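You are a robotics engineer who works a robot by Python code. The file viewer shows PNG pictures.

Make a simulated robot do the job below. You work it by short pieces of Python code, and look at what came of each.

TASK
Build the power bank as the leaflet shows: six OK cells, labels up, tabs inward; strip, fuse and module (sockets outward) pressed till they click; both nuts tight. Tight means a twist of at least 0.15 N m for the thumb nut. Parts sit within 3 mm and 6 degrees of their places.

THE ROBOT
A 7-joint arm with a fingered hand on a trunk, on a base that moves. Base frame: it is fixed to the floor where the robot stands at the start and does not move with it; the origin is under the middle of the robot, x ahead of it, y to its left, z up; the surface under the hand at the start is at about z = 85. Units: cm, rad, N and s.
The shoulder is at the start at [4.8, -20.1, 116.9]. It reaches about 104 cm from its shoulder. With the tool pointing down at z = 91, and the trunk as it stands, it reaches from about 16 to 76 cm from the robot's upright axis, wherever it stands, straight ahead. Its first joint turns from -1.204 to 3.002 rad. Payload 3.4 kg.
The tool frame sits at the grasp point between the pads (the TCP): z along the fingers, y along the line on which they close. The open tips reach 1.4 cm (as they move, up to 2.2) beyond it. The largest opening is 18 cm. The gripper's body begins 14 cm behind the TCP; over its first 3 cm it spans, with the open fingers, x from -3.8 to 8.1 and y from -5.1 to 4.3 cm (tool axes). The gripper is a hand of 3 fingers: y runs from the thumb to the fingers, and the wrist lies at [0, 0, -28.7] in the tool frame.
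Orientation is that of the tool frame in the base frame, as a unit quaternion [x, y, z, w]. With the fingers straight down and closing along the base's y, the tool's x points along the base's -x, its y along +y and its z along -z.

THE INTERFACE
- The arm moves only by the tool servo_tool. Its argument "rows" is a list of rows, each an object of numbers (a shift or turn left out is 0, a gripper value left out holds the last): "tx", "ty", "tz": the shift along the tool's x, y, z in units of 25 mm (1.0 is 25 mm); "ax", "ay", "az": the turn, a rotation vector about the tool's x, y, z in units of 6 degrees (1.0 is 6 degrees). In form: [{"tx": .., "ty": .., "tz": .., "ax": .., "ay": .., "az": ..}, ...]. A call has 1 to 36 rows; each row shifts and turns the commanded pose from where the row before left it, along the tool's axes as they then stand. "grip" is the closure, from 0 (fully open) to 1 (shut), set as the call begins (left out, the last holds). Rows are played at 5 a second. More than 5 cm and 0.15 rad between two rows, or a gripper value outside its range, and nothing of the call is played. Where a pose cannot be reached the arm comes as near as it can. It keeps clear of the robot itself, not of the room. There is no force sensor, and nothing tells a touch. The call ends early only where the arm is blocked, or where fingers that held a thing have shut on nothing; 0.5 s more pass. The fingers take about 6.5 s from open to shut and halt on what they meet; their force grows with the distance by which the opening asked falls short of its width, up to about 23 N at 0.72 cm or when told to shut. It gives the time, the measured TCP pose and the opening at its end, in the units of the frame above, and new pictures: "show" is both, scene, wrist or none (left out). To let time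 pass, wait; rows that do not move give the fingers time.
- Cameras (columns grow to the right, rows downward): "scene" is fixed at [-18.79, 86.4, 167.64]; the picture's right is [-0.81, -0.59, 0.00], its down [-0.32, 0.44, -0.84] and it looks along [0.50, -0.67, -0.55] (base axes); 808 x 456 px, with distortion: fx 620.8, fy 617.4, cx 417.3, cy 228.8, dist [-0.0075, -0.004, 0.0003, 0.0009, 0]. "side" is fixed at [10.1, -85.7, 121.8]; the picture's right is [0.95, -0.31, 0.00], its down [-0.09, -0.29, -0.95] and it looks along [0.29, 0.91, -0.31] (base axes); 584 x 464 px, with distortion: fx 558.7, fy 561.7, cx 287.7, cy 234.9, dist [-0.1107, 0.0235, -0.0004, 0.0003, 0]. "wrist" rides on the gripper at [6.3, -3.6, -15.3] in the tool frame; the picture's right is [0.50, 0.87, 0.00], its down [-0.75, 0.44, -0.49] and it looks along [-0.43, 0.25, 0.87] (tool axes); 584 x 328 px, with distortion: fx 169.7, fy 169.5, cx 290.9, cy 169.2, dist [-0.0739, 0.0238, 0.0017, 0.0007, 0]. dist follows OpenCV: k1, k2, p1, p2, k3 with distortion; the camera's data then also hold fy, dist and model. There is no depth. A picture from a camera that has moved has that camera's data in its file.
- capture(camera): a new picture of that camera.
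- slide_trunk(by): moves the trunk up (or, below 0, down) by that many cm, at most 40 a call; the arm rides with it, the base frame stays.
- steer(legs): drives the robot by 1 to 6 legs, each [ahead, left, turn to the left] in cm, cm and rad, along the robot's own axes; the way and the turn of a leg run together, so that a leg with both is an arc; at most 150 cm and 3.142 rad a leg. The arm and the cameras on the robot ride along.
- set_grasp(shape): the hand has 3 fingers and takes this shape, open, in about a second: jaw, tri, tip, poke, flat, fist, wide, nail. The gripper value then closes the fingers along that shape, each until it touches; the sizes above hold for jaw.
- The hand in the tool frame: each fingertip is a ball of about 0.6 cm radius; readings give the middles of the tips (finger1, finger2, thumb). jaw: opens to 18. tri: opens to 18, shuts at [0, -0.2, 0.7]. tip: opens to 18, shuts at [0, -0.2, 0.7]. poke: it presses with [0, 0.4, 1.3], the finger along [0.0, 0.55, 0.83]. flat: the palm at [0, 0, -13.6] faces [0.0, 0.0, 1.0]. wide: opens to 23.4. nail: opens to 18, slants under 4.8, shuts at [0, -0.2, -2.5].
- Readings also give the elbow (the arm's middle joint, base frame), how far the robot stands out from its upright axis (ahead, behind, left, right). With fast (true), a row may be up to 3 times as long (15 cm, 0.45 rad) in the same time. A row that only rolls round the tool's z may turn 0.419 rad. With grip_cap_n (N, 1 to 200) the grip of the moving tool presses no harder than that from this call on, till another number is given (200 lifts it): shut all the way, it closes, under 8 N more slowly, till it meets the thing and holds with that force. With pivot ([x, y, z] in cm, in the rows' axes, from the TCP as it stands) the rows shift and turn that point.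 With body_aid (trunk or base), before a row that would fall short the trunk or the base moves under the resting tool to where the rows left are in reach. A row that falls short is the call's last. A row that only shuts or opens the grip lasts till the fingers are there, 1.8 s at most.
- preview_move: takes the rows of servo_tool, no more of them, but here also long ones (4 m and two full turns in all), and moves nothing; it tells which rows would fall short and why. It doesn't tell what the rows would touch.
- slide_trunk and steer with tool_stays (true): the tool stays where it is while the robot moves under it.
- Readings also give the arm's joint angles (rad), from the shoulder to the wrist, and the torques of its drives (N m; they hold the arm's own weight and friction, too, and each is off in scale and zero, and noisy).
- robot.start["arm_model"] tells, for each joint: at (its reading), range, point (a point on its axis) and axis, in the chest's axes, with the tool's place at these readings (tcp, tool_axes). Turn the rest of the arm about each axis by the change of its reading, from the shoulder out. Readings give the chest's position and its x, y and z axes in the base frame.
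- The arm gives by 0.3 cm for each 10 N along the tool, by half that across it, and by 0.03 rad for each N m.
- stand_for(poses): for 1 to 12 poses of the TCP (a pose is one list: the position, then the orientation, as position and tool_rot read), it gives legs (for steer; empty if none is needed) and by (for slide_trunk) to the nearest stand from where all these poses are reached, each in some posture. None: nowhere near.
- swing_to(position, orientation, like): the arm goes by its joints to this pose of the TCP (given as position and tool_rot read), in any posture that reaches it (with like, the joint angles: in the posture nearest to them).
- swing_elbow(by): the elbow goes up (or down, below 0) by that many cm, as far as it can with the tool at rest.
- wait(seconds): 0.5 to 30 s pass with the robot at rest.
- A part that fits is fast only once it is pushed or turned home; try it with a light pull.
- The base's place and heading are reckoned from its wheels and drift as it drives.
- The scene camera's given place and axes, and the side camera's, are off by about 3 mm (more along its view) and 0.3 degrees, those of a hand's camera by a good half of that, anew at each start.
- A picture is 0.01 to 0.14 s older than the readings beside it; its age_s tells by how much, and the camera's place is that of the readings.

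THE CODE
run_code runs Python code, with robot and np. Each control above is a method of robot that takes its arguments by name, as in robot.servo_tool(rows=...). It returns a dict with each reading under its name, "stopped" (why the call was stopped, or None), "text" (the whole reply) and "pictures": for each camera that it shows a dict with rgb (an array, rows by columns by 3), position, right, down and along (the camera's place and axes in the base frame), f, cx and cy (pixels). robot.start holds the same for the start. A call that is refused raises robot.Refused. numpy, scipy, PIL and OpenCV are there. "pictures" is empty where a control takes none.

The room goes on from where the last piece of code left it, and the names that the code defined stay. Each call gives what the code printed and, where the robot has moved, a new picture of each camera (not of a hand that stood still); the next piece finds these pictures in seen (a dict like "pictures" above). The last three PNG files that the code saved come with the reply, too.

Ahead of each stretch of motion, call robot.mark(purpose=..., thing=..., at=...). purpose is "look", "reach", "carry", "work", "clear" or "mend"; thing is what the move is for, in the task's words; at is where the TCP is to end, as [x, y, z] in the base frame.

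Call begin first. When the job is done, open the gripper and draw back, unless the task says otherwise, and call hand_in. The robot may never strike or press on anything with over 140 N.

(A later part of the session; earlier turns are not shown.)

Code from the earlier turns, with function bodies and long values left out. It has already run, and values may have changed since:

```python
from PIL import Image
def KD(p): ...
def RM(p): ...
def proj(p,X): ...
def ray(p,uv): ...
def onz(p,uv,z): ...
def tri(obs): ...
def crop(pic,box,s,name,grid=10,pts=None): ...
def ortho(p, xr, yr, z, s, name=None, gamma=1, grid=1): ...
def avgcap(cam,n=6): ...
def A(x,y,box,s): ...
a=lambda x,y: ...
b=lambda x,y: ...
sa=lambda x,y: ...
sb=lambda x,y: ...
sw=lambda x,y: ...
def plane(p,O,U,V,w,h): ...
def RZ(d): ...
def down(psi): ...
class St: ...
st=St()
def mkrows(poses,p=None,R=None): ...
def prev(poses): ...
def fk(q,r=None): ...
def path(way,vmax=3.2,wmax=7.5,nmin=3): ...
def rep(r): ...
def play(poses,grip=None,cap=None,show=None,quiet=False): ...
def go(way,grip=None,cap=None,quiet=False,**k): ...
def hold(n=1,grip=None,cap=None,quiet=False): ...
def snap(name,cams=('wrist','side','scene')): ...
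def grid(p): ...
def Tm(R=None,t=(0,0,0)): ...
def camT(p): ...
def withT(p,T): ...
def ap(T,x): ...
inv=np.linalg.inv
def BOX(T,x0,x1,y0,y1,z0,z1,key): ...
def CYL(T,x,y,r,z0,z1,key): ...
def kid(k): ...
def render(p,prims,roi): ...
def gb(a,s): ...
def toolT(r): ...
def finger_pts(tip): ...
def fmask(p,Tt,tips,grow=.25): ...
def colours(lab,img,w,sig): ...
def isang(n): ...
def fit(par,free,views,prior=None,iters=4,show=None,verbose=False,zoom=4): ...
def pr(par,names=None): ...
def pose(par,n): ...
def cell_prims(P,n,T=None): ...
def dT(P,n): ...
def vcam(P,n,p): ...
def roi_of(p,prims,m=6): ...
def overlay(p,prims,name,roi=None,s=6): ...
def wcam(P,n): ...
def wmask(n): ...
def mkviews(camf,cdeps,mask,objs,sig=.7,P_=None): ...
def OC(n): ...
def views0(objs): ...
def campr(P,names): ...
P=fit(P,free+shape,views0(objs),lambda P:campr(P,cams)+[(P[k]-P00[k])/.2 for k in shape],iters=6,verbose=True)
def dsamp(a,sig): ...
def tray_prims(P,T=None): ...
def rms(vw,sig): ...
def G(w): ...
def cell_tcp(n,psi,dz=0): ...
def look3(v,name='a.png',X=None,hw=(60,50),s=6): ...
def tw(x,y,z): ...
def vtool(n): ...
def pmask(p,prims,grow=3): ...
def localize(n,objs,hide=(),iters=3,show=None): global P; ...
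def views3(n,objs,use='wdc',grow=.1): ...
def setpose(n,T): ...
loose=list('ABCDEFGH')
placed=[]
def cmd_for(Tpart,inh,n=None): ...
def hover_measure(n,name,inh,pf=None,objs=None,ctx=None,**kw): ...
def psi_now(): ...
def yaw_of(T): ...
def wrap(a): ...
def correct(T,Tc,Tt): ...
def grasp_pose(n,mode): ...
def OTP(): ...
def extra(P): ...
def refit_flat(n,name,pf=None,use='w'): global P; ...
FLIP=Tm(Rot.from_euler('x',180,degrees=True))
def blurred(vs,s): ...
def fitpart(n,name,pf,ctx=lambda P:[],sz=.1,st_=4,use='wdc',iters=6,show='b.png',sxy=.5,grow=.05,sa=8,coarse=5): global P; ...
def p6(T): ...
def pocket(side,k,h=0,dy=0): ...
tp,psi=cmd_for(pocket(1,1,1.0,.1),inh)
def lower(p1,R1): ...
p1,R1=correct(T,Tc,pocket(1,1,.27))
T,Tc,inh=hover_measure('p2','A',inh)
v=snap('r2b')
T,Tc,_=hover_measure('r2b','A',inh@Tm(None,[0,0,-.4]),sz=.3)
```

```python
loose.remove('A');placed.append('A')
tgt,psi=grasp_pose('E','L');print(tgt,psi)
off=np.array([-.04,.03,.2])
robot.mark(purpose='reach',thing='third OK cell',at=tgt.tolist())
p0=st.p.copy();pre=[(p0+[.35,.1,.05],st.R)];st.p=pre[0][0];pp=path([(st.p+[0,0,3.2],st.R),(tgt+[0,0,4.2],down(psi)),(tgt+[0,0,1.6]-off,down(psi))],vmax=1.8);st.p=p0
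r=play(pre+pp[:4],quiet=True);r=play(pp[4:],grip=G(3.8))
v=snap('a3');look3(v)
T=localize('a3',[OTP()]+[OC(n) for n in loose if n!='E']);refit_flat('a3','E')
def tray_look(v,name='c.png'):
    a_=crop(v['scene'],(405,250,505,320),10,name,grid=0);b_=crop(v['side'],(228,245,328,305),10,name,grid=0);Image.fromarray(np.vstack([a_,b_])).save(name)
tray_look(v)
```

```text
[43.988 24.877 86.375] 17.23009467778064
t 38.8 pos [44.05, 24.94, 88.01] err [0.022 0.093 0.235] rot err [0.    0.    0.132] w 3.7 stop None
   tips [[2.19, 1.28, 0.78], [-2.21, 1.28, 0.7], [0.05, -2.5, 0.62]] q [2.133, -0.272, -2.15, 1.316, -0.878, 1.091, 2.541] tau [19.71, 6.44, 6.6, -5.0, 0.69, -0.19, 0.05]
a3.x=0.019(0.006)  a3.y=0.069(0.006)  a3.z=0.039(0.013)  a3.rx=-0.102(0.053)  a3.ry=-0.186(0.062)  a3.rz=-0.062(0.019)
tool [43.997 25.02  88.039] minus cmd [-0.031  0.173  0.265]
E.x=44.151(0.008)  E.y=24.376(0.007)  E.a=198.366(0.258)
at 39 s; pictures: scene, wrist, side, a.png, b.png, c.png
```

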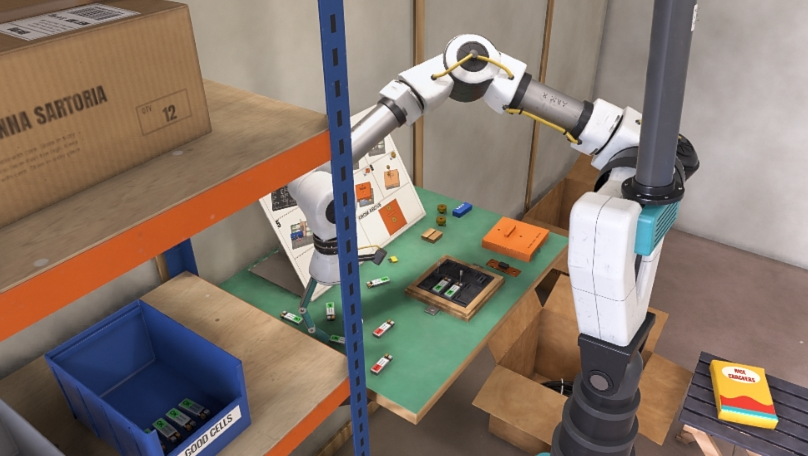

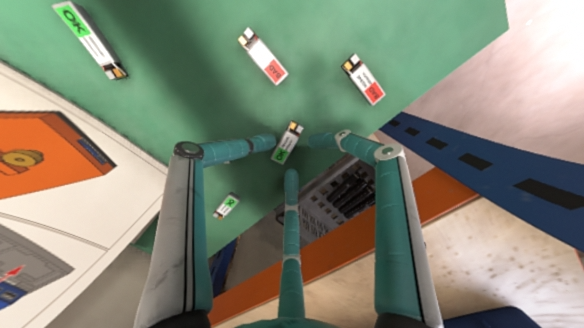

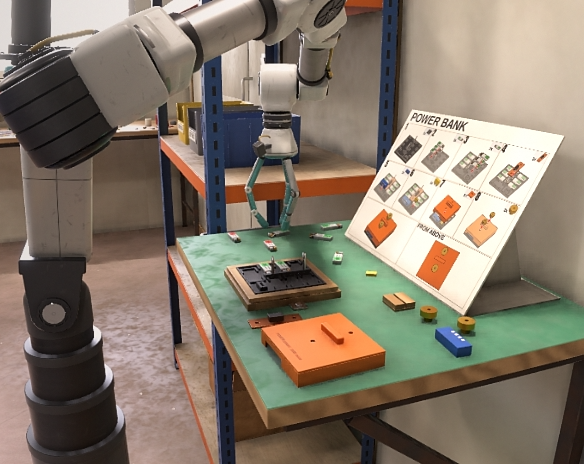

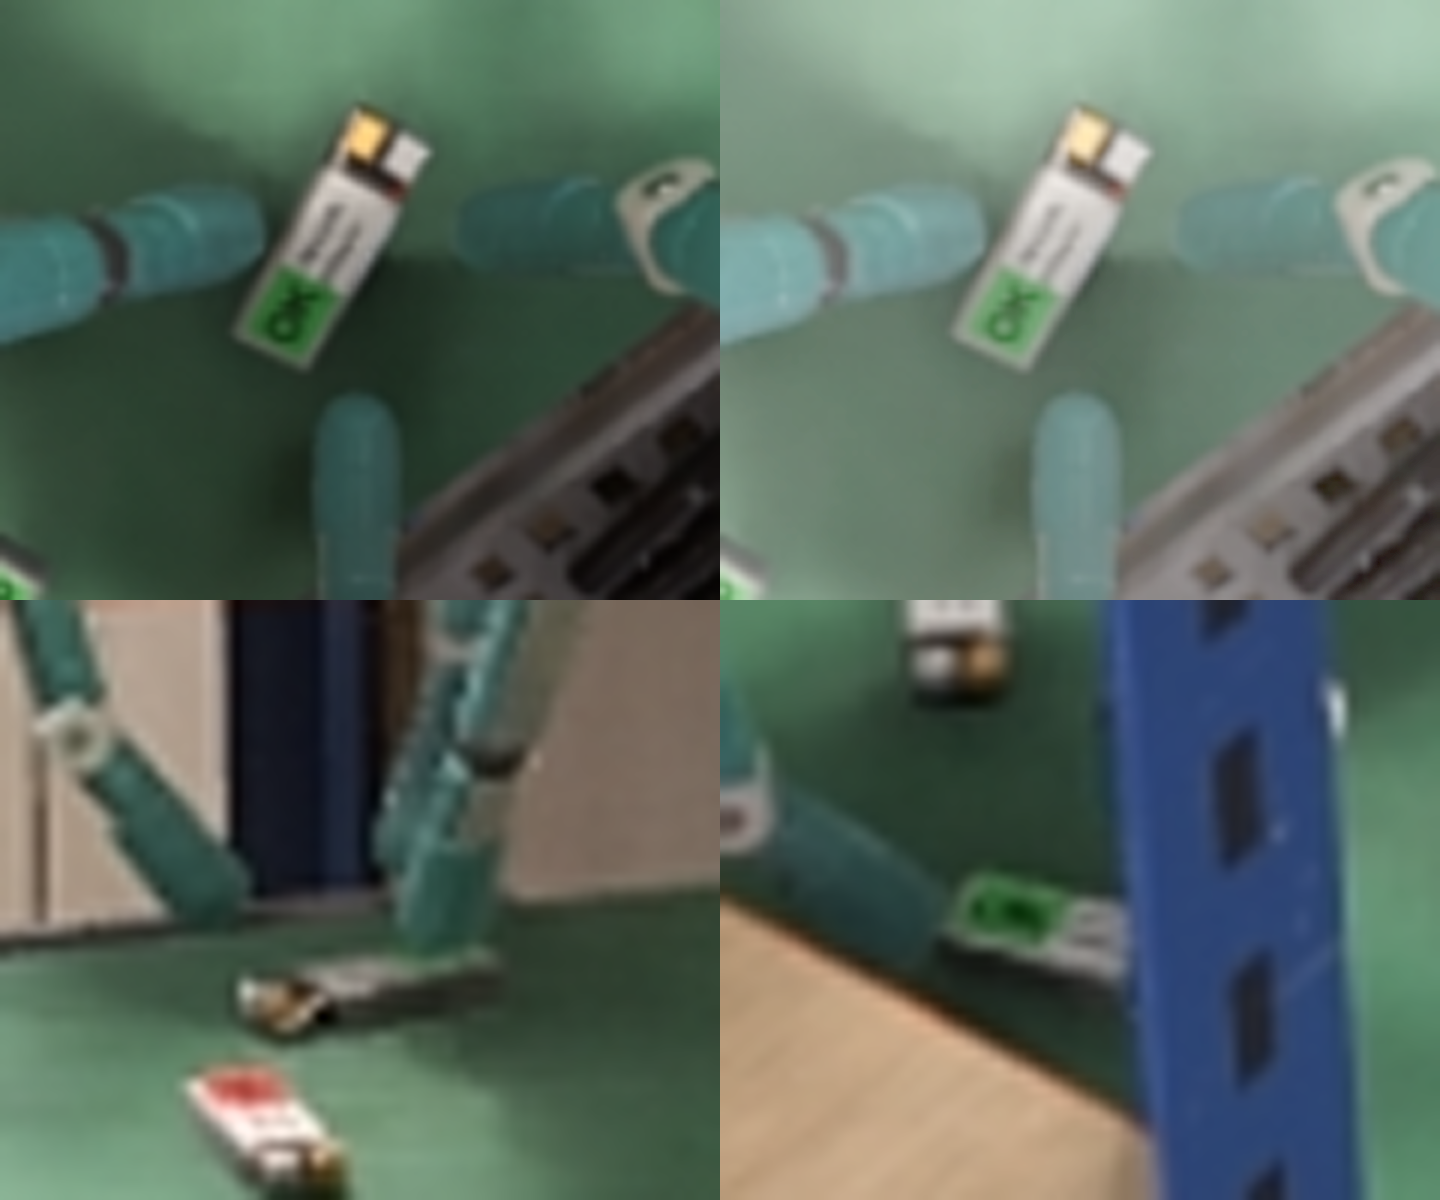

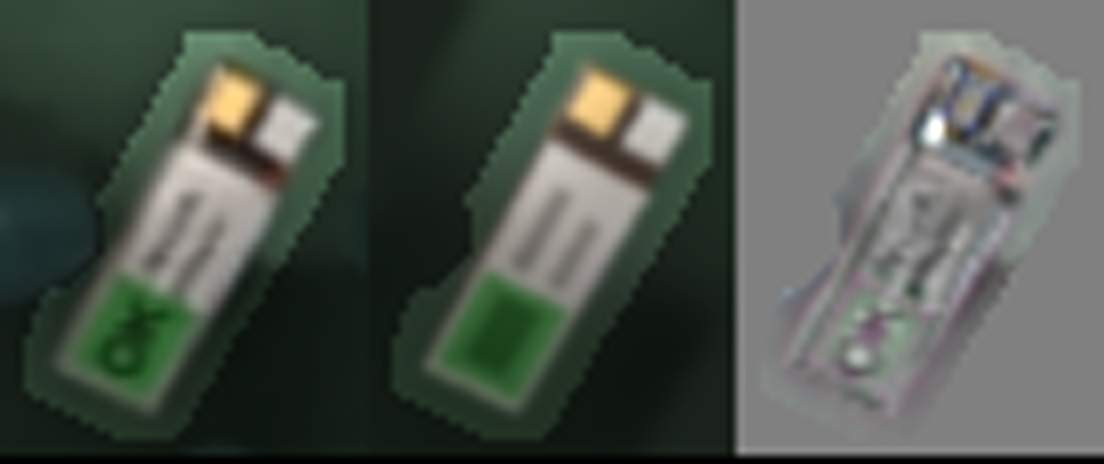

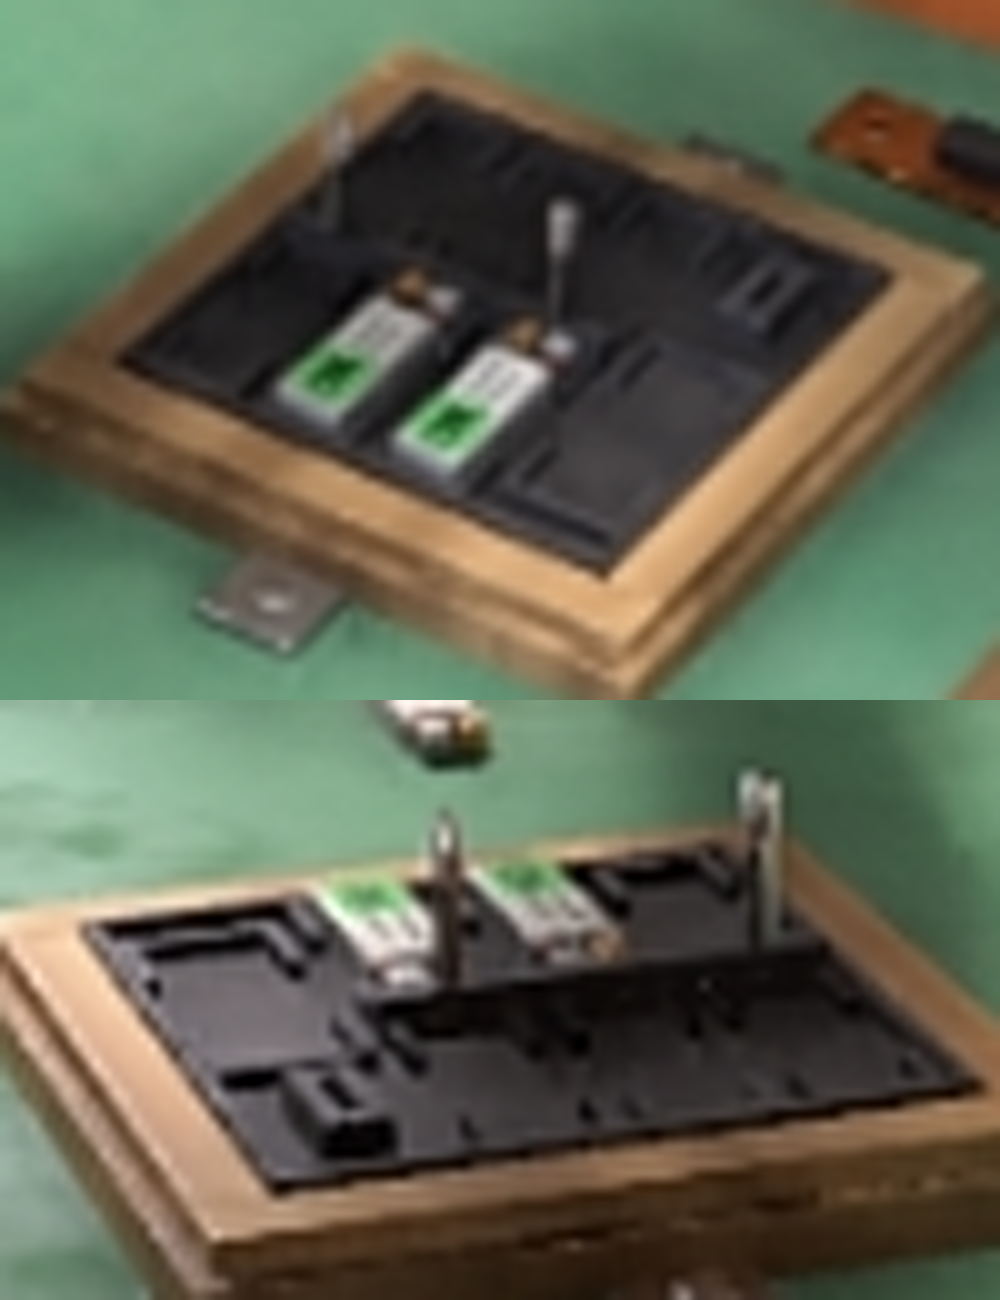

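```python
def pick_cell(name,mode,tag,T,dz=.07):
    tgt,psi=grasp_pose(name,mode);off=T[:3,3]-st.p
    go([(tgt+[0,0,dz]-off,down(psi))],vmax=.9,quiet=True);hold(1,grip=1,cap=5)
    v=snap(tag)
    Tg=localize(tag,[OTP()]+[OC(n) for n in loose if n!=name])
    setpose(name,pose(P,name));Tc=fitpart(tag,name,OC(name)[0],sz=.1,show='c.png')
    inh=inv(Tg)@Tc;print('in hand',p6(inh@FLIP));return inh
inh=pick_cell('E','L','g3',T)
assert 1.9<st.last['grip_width']<2.7 and abs(inh[2,2])>.99
tp,psi=cmd_for(pocket(1,2,1.0,.25),inh);print(tp,psi)
off=np.array([-.01,.08,.22])
robot.mark(purpose='carry',thing='third OK cell',at=(tp-[0,.25,.75]).tolist())
r=go([(st.p+[0,0,3.6],st.R),(tp+[0,0.2,1.0],down(psi)),(tp-off,down(psi))],vmax=1.8)
v=snap('h3');look3(v)
T,Tc,inh=hover_measure('h3','E',inh)
```

```text
t 42.4 pos [43.97, 24.72, 86.54] err [-0.055  0.042  0.36 ] rot err [-0.055  0.339 -0.063] w 1.87 stop None
   tips [[0.78, 0.61, 0.64], [-0.6, 0.58, 0.6], [0.0, -1.95, 0.74]] q [2.101, -0.272, -2.155, 1.318, -0.906, 1.079, 2.536] tau [20.37, 6.26, 7.2, -5.28, 0.77, -0.04, -0.07]
g3.x=-0.049(0.005)  g3.y=-0.029(0.005)  g3.z=0.027(0.014)  g3.rx=-0.126(0.064)  g3.ry=-0.120(0.071)  g3.rz=0.001(0.020)
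tool [43.976 24.841 86.39 ] minus cmd [-0.049  0.163  0.21 ]
E.x=44.075(0.017)  E.y=24.147(0.022)  E.z=84.905(0.027)  E.a=199.260(0.334)  E.rx=2.023(1.430)  E.ry=-0.552(0.680)
in hand xyz [ 0.119 -0.683  1.489] yaw -0.9 roll,pitch [1.8 0.3]
Traceback (most recent call last):
  File "code27", line 10, in <module>
    assert 1.9<st.last['grip_width']<2.7 and abs(inh[2,2])>.99
           ^^^^^^^^^^^^^^^^^^^^^^^^^^^^^^^^^^^^^^^^^^^^^^^^^^^
AssertionError
at 42 s; pictures: scene, wrist, side, c.png
```

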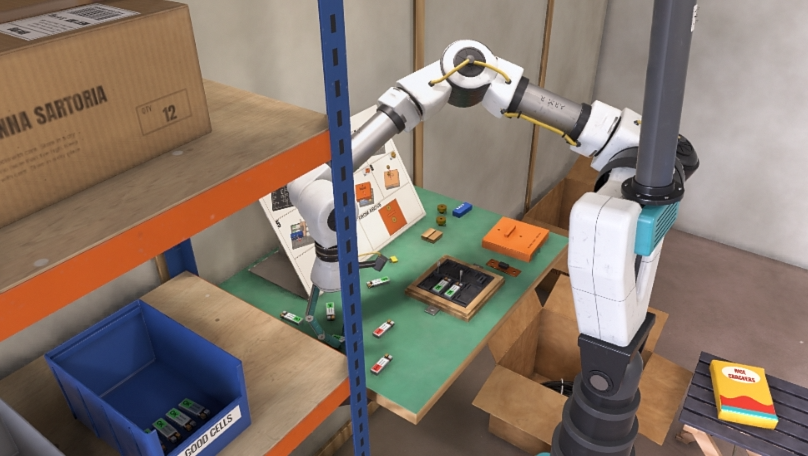

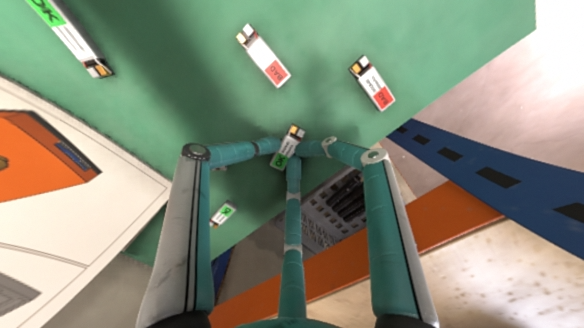

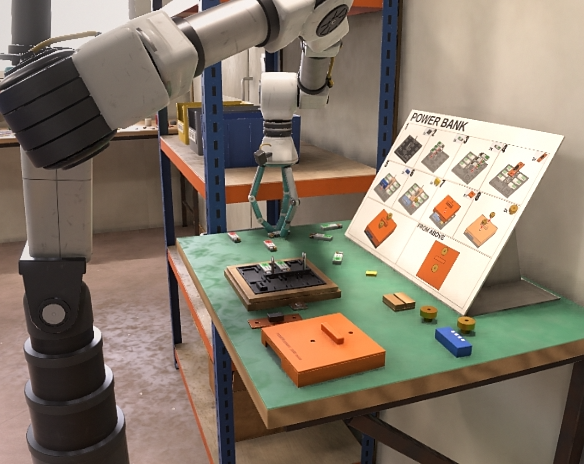

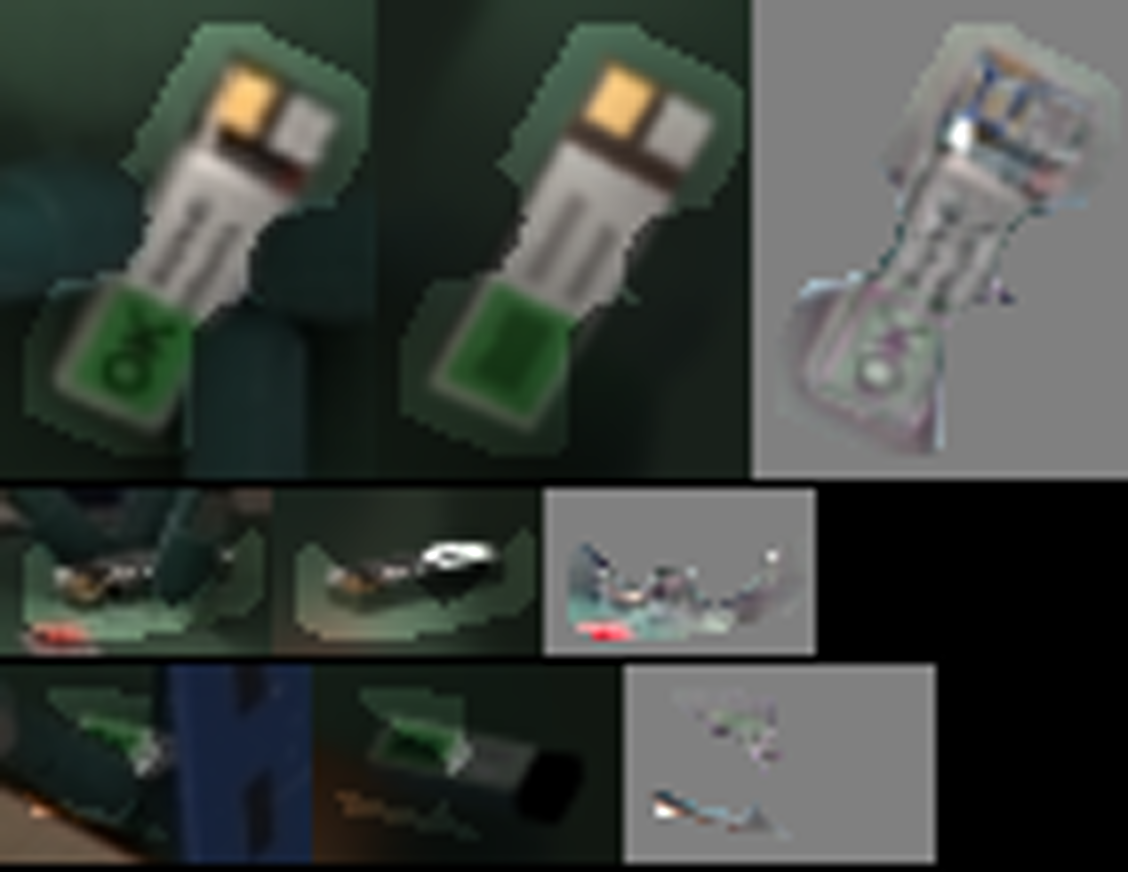

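```python
tp,psi=cmd_for(pocket(1,2,1.0,.25),inh);print(tp,psi)
off=np.array([-.01,.08,.22])
robot.mark(purpose='carry',thing='third OK cell',at=(tp-[0,.25,.75]).tolist())
r=go([(st.p+[0,0,3.6],st.R),(tp+[0,0.2,1.0],down(psi)),(tp-off,down(psi))],vmax=1.8)
v=snap('h3');look3(v)
T,Tc,inh=hover_measure('h3','E',inh)
```

```text
[39.588  1.009 89.025] 90.34210383402376
t 46.6 pos [39.55, 0.99, 89.14] err [-0.048  0.061  0.335] rot err [-0.243 -0.082 -0.342] w 1.78 stop None
   tips [[0.88, 0.51, 0.62], [-0.6, 0.54, 0.6], [-0.01, -2.03, 0.82]] q [2.145, 0.367, -2.066, 1.99, -1.262, 1.134, 1.44] tau [19.4, 0.65, 7.83, -2.97, 0.67, -0.17, -0.04]
h3.x=0.007(0.005)  h3.y=0.069(0.004)  h3.z=0.073(0.006)  h3.rx=0.080(0.032)  h3.ry=-0.085(0.036)  h3.rz=0.046(0.018)
tool [39.562  0.982 89.048] minus cmd [-0.037  0.053  0.243]
E.x=40.351(0.027)  E.y=0.821(0.033)  E.z=87.631(0.040)  E.a=272.027(0.640)  E.rx=0.173(1.964)  E.ry=0.686(1.313)
in hand xyz [ 0.158 -0.786  1.42 ] yaw -1.8 roll,pitch [ 0.1 -0.9]
in tray xyz [4.487 3.046 2.706] yaw -89.2 roll,pitch [0.2 0.7]
at 47 s; pictures: scene, wrist, side, a.png, b.png
```

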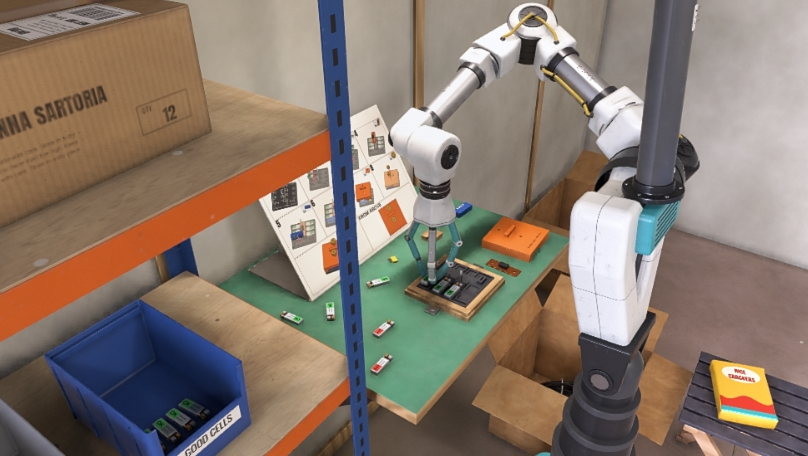

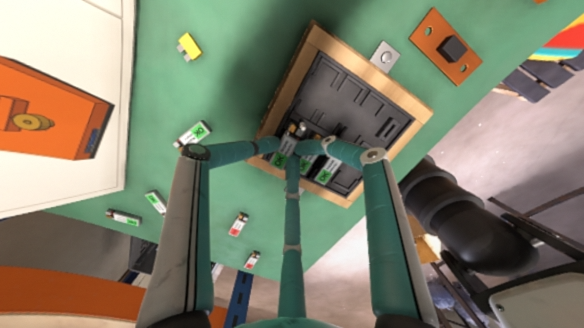

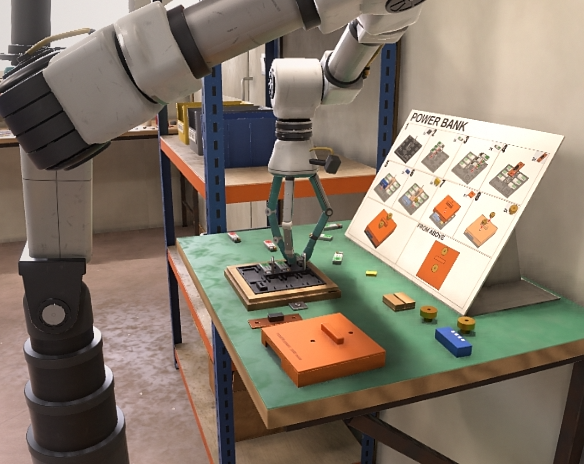

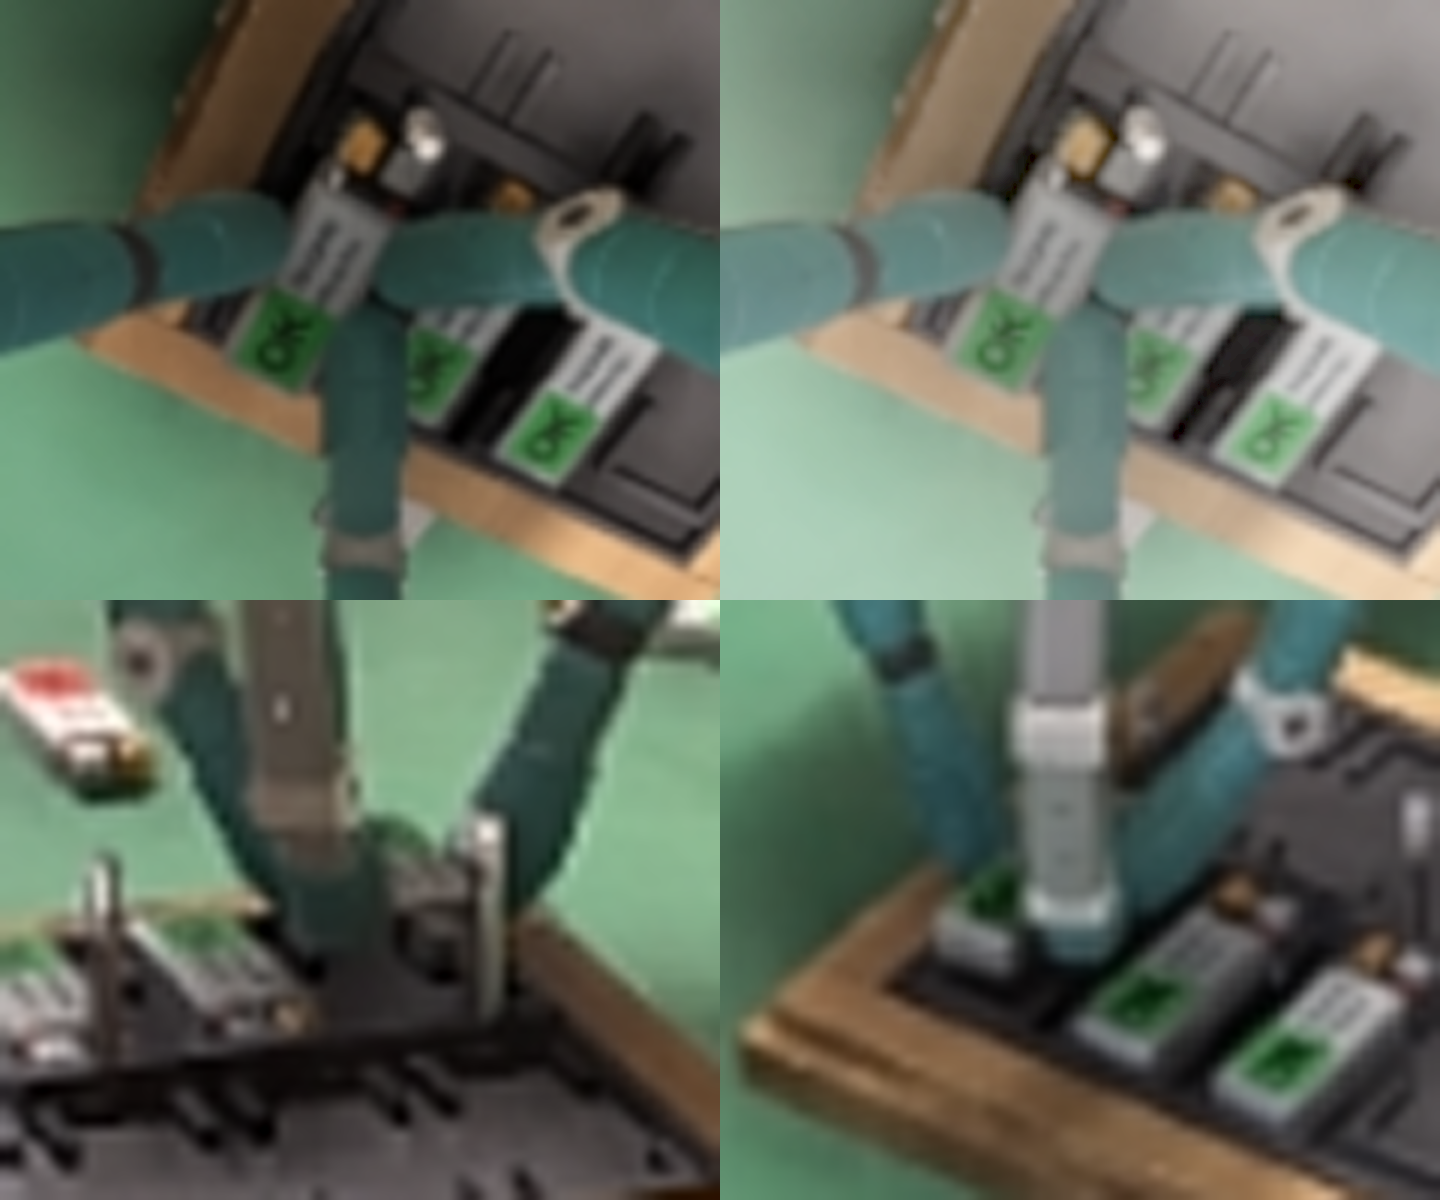

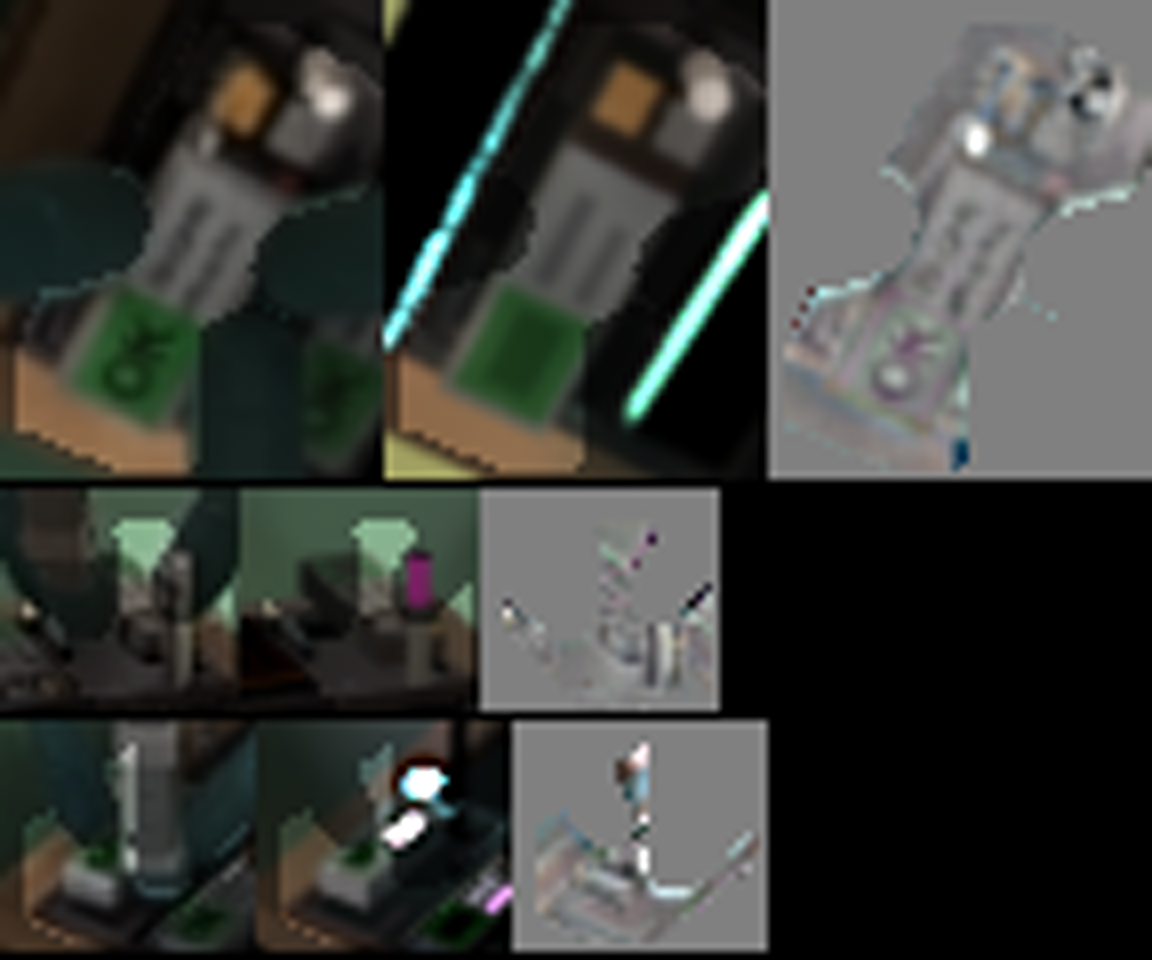

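```python
p1,R1=correct(T,Tc,pocket(1,2,.38,.01));lower(p1,R1)
v=snap('p3');look3(v);T,Tc,inh=hover_measure('p3','E',inh)
```

```text
correction [-0.072 -0.156 -0.714] -0.82
t 47.8 pos [39.45, 0.87, 88.58] err [-0.077  0.097  0.489] rot err [-0.324  0.001 -0.086] w 1.78 stop None
   tips [[0.88, 0.51, 0.62], [-0.6, 0.54, 0.6], [-0.01, -2.03, 0.82]] q [2.147, 0.361, -2.089, 1.991, -1.265, 1.114, 1.449] tau [17.84, 0.14, 7.33, -2.1, 0.61, -0.18, -0.02]
p3.x=-0.067(0.005)  p3.y=0.096(0.004)  p3.z=-0.051(0.006)  p3.rx=0.107(0.030)  p3.ry=0.089(0.035)  p3.rz=0.026(0.018)
tool [39.53   0.831 88.496] minus cmd [0.003 0.058 0.405]
E.x=40.306(0.023)  E.y=0.682(0.022)  E.z=87.093(0.032)  E.a=271.628(0.424)  E.rx=-0.631(1.733)  E.ry=0.881(0.852)
in hand xyz [ 0.14  -0.775  1.404] yaw -2.0 roll,pitch [-0.7 -1.1]
in tray xyz [4.44  2.908 2.169] yaw -89.6 roll,pitch [-0.6  0.9]
at 48 s; pictures: scene, wrist, side, a.png, b.png
```

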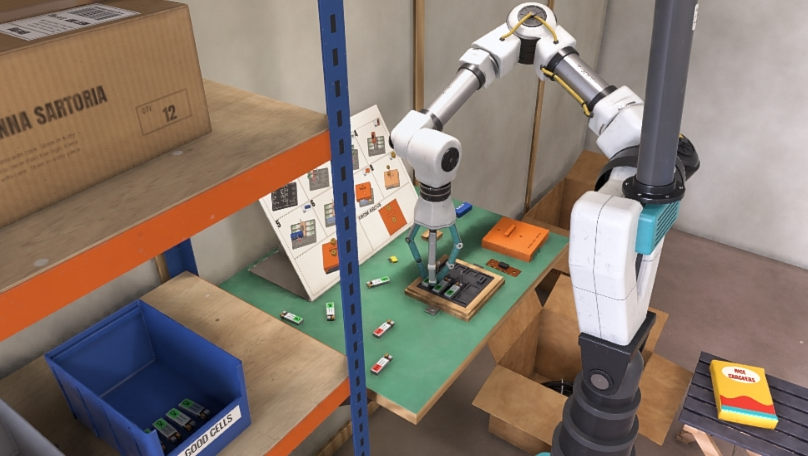

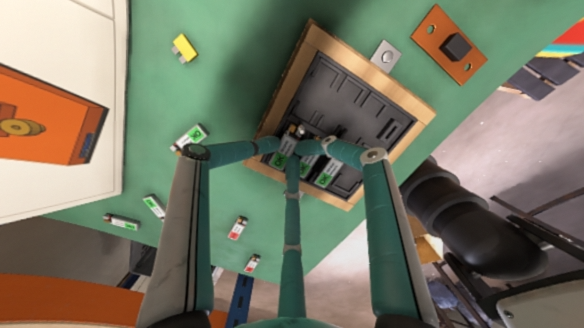

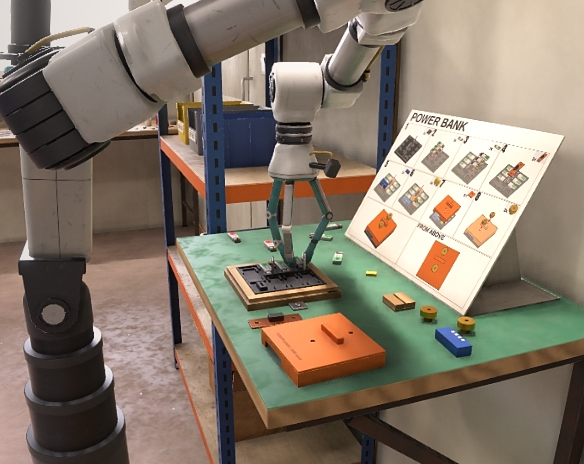

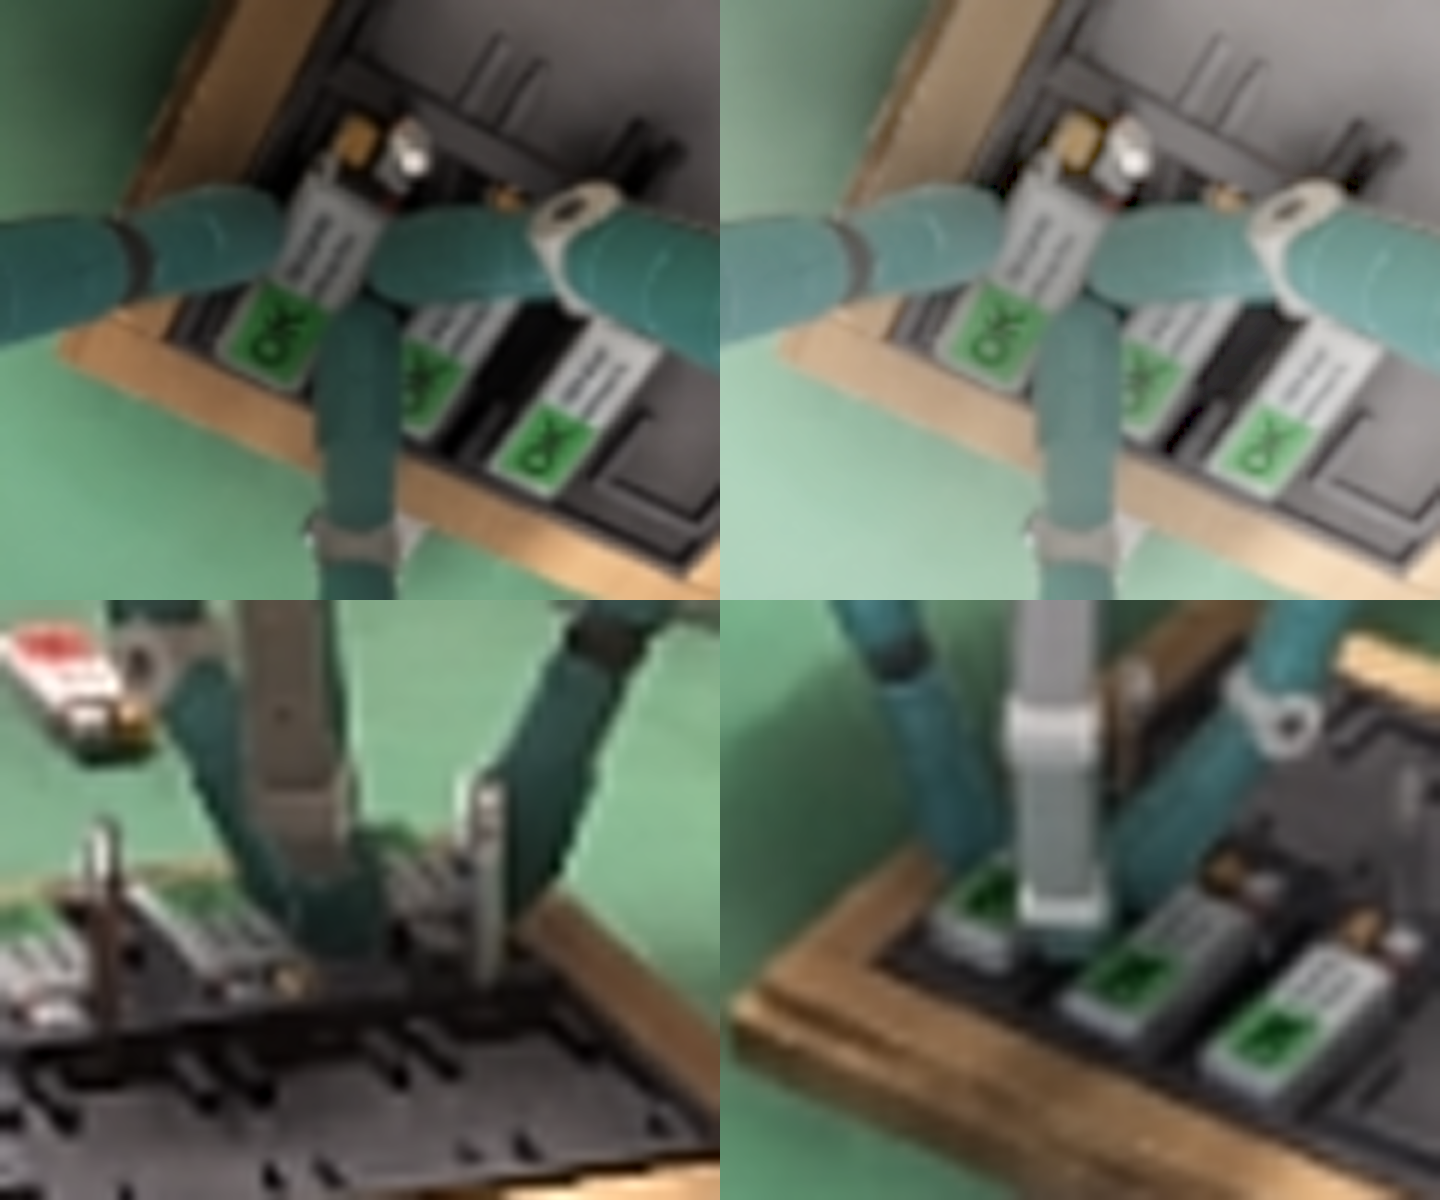

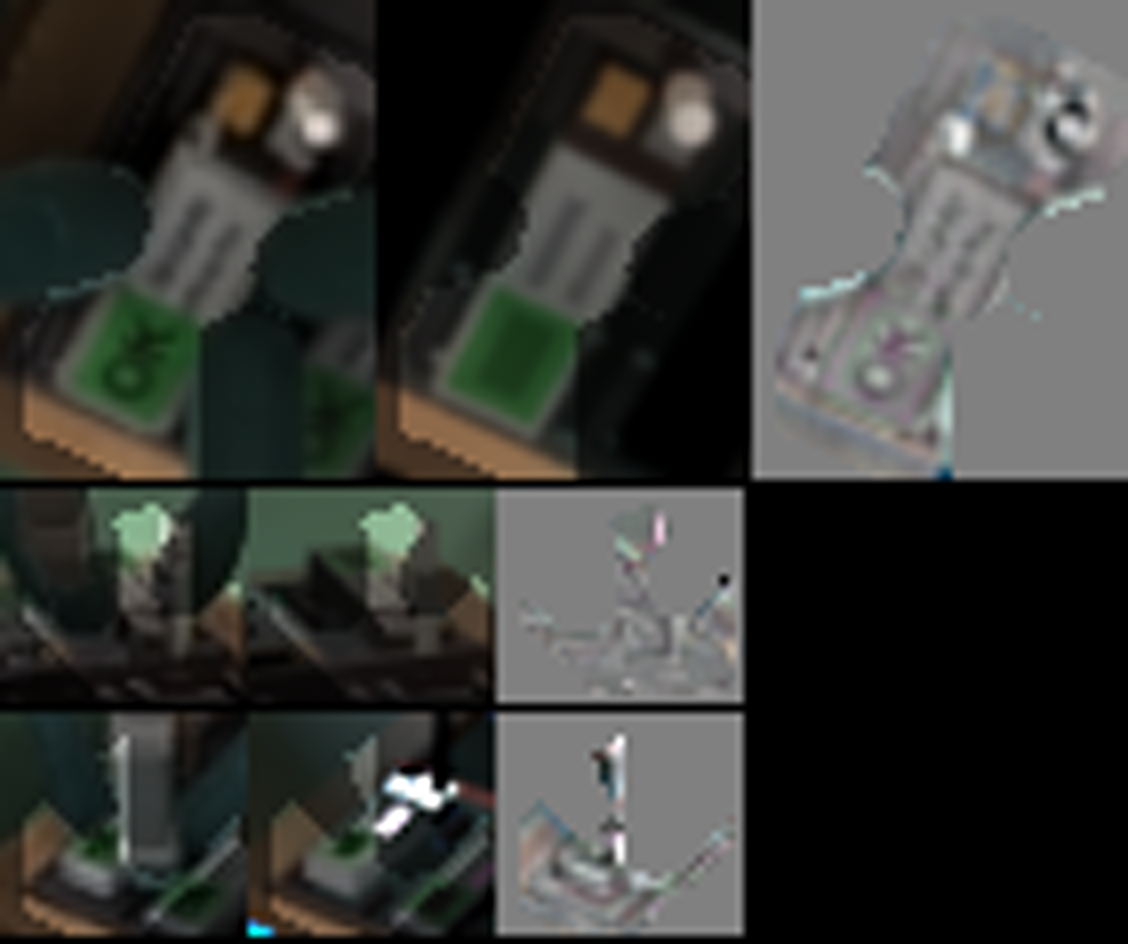

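```python
robot.mark(purpose='clear',thing='third OK cell',at=(st.p+[0,0,4]).tolist())
r=play([(st.p+[.02,-.03,-.1],st.R)],quiet=True);r=hold(1,grip=G(3.1))
v=snap('r3');look3(v);T,Tc,_=hover_measure('r3','E',inh@Tm(None,[0,0,-.4]),sz=.3)
```

```text
t 49.8 pos [39.46, 0.9, 88.37] err [-0.087  0.157  0.379] rot err [-0.324  0.001 -0.086] w 3.08 stop None
   tips [[1.44, 0.67, 0.52], [-1.73, 0.78, 0.65], [0.04, -1.79, 0.68]] q [2.145, 0.363, -2.091, 1.993, -1.271, 1.11, 1.449] tau [18.2, 0.35, 7.69, -1.06, 1.21, 0.22, -0.01]
r3.x=-0.018(0.005)  r3.y=0.157(0.005)  r3.z=0.060(0.007)  r3.rx=0.022(0.036)  r3.ry=0.056(0.041)  r3.rz=0.046(0.020)
tool [39.615  0.774 88.325] minus cmd [0.068 0.03  0.334]
E.x=40.259(0.026)  E.y=0.591(0.019)  E.z=86.613(0.034)  E.a=271.052(0.400)  E.rx=1.723(1.745)  E.ry=-0.905(0.799)
in hand xyz [ 0.173 -0.641  1.714] yaw -1.4 roll,pitch [1.6 0.7]
in tray xyz [4.391 2.817 1.689] yaw -90.2 roll,pitch [ 1.7 -0.9]
at 50 s; pictures: scene, wrist, side, a.png, b.png
```

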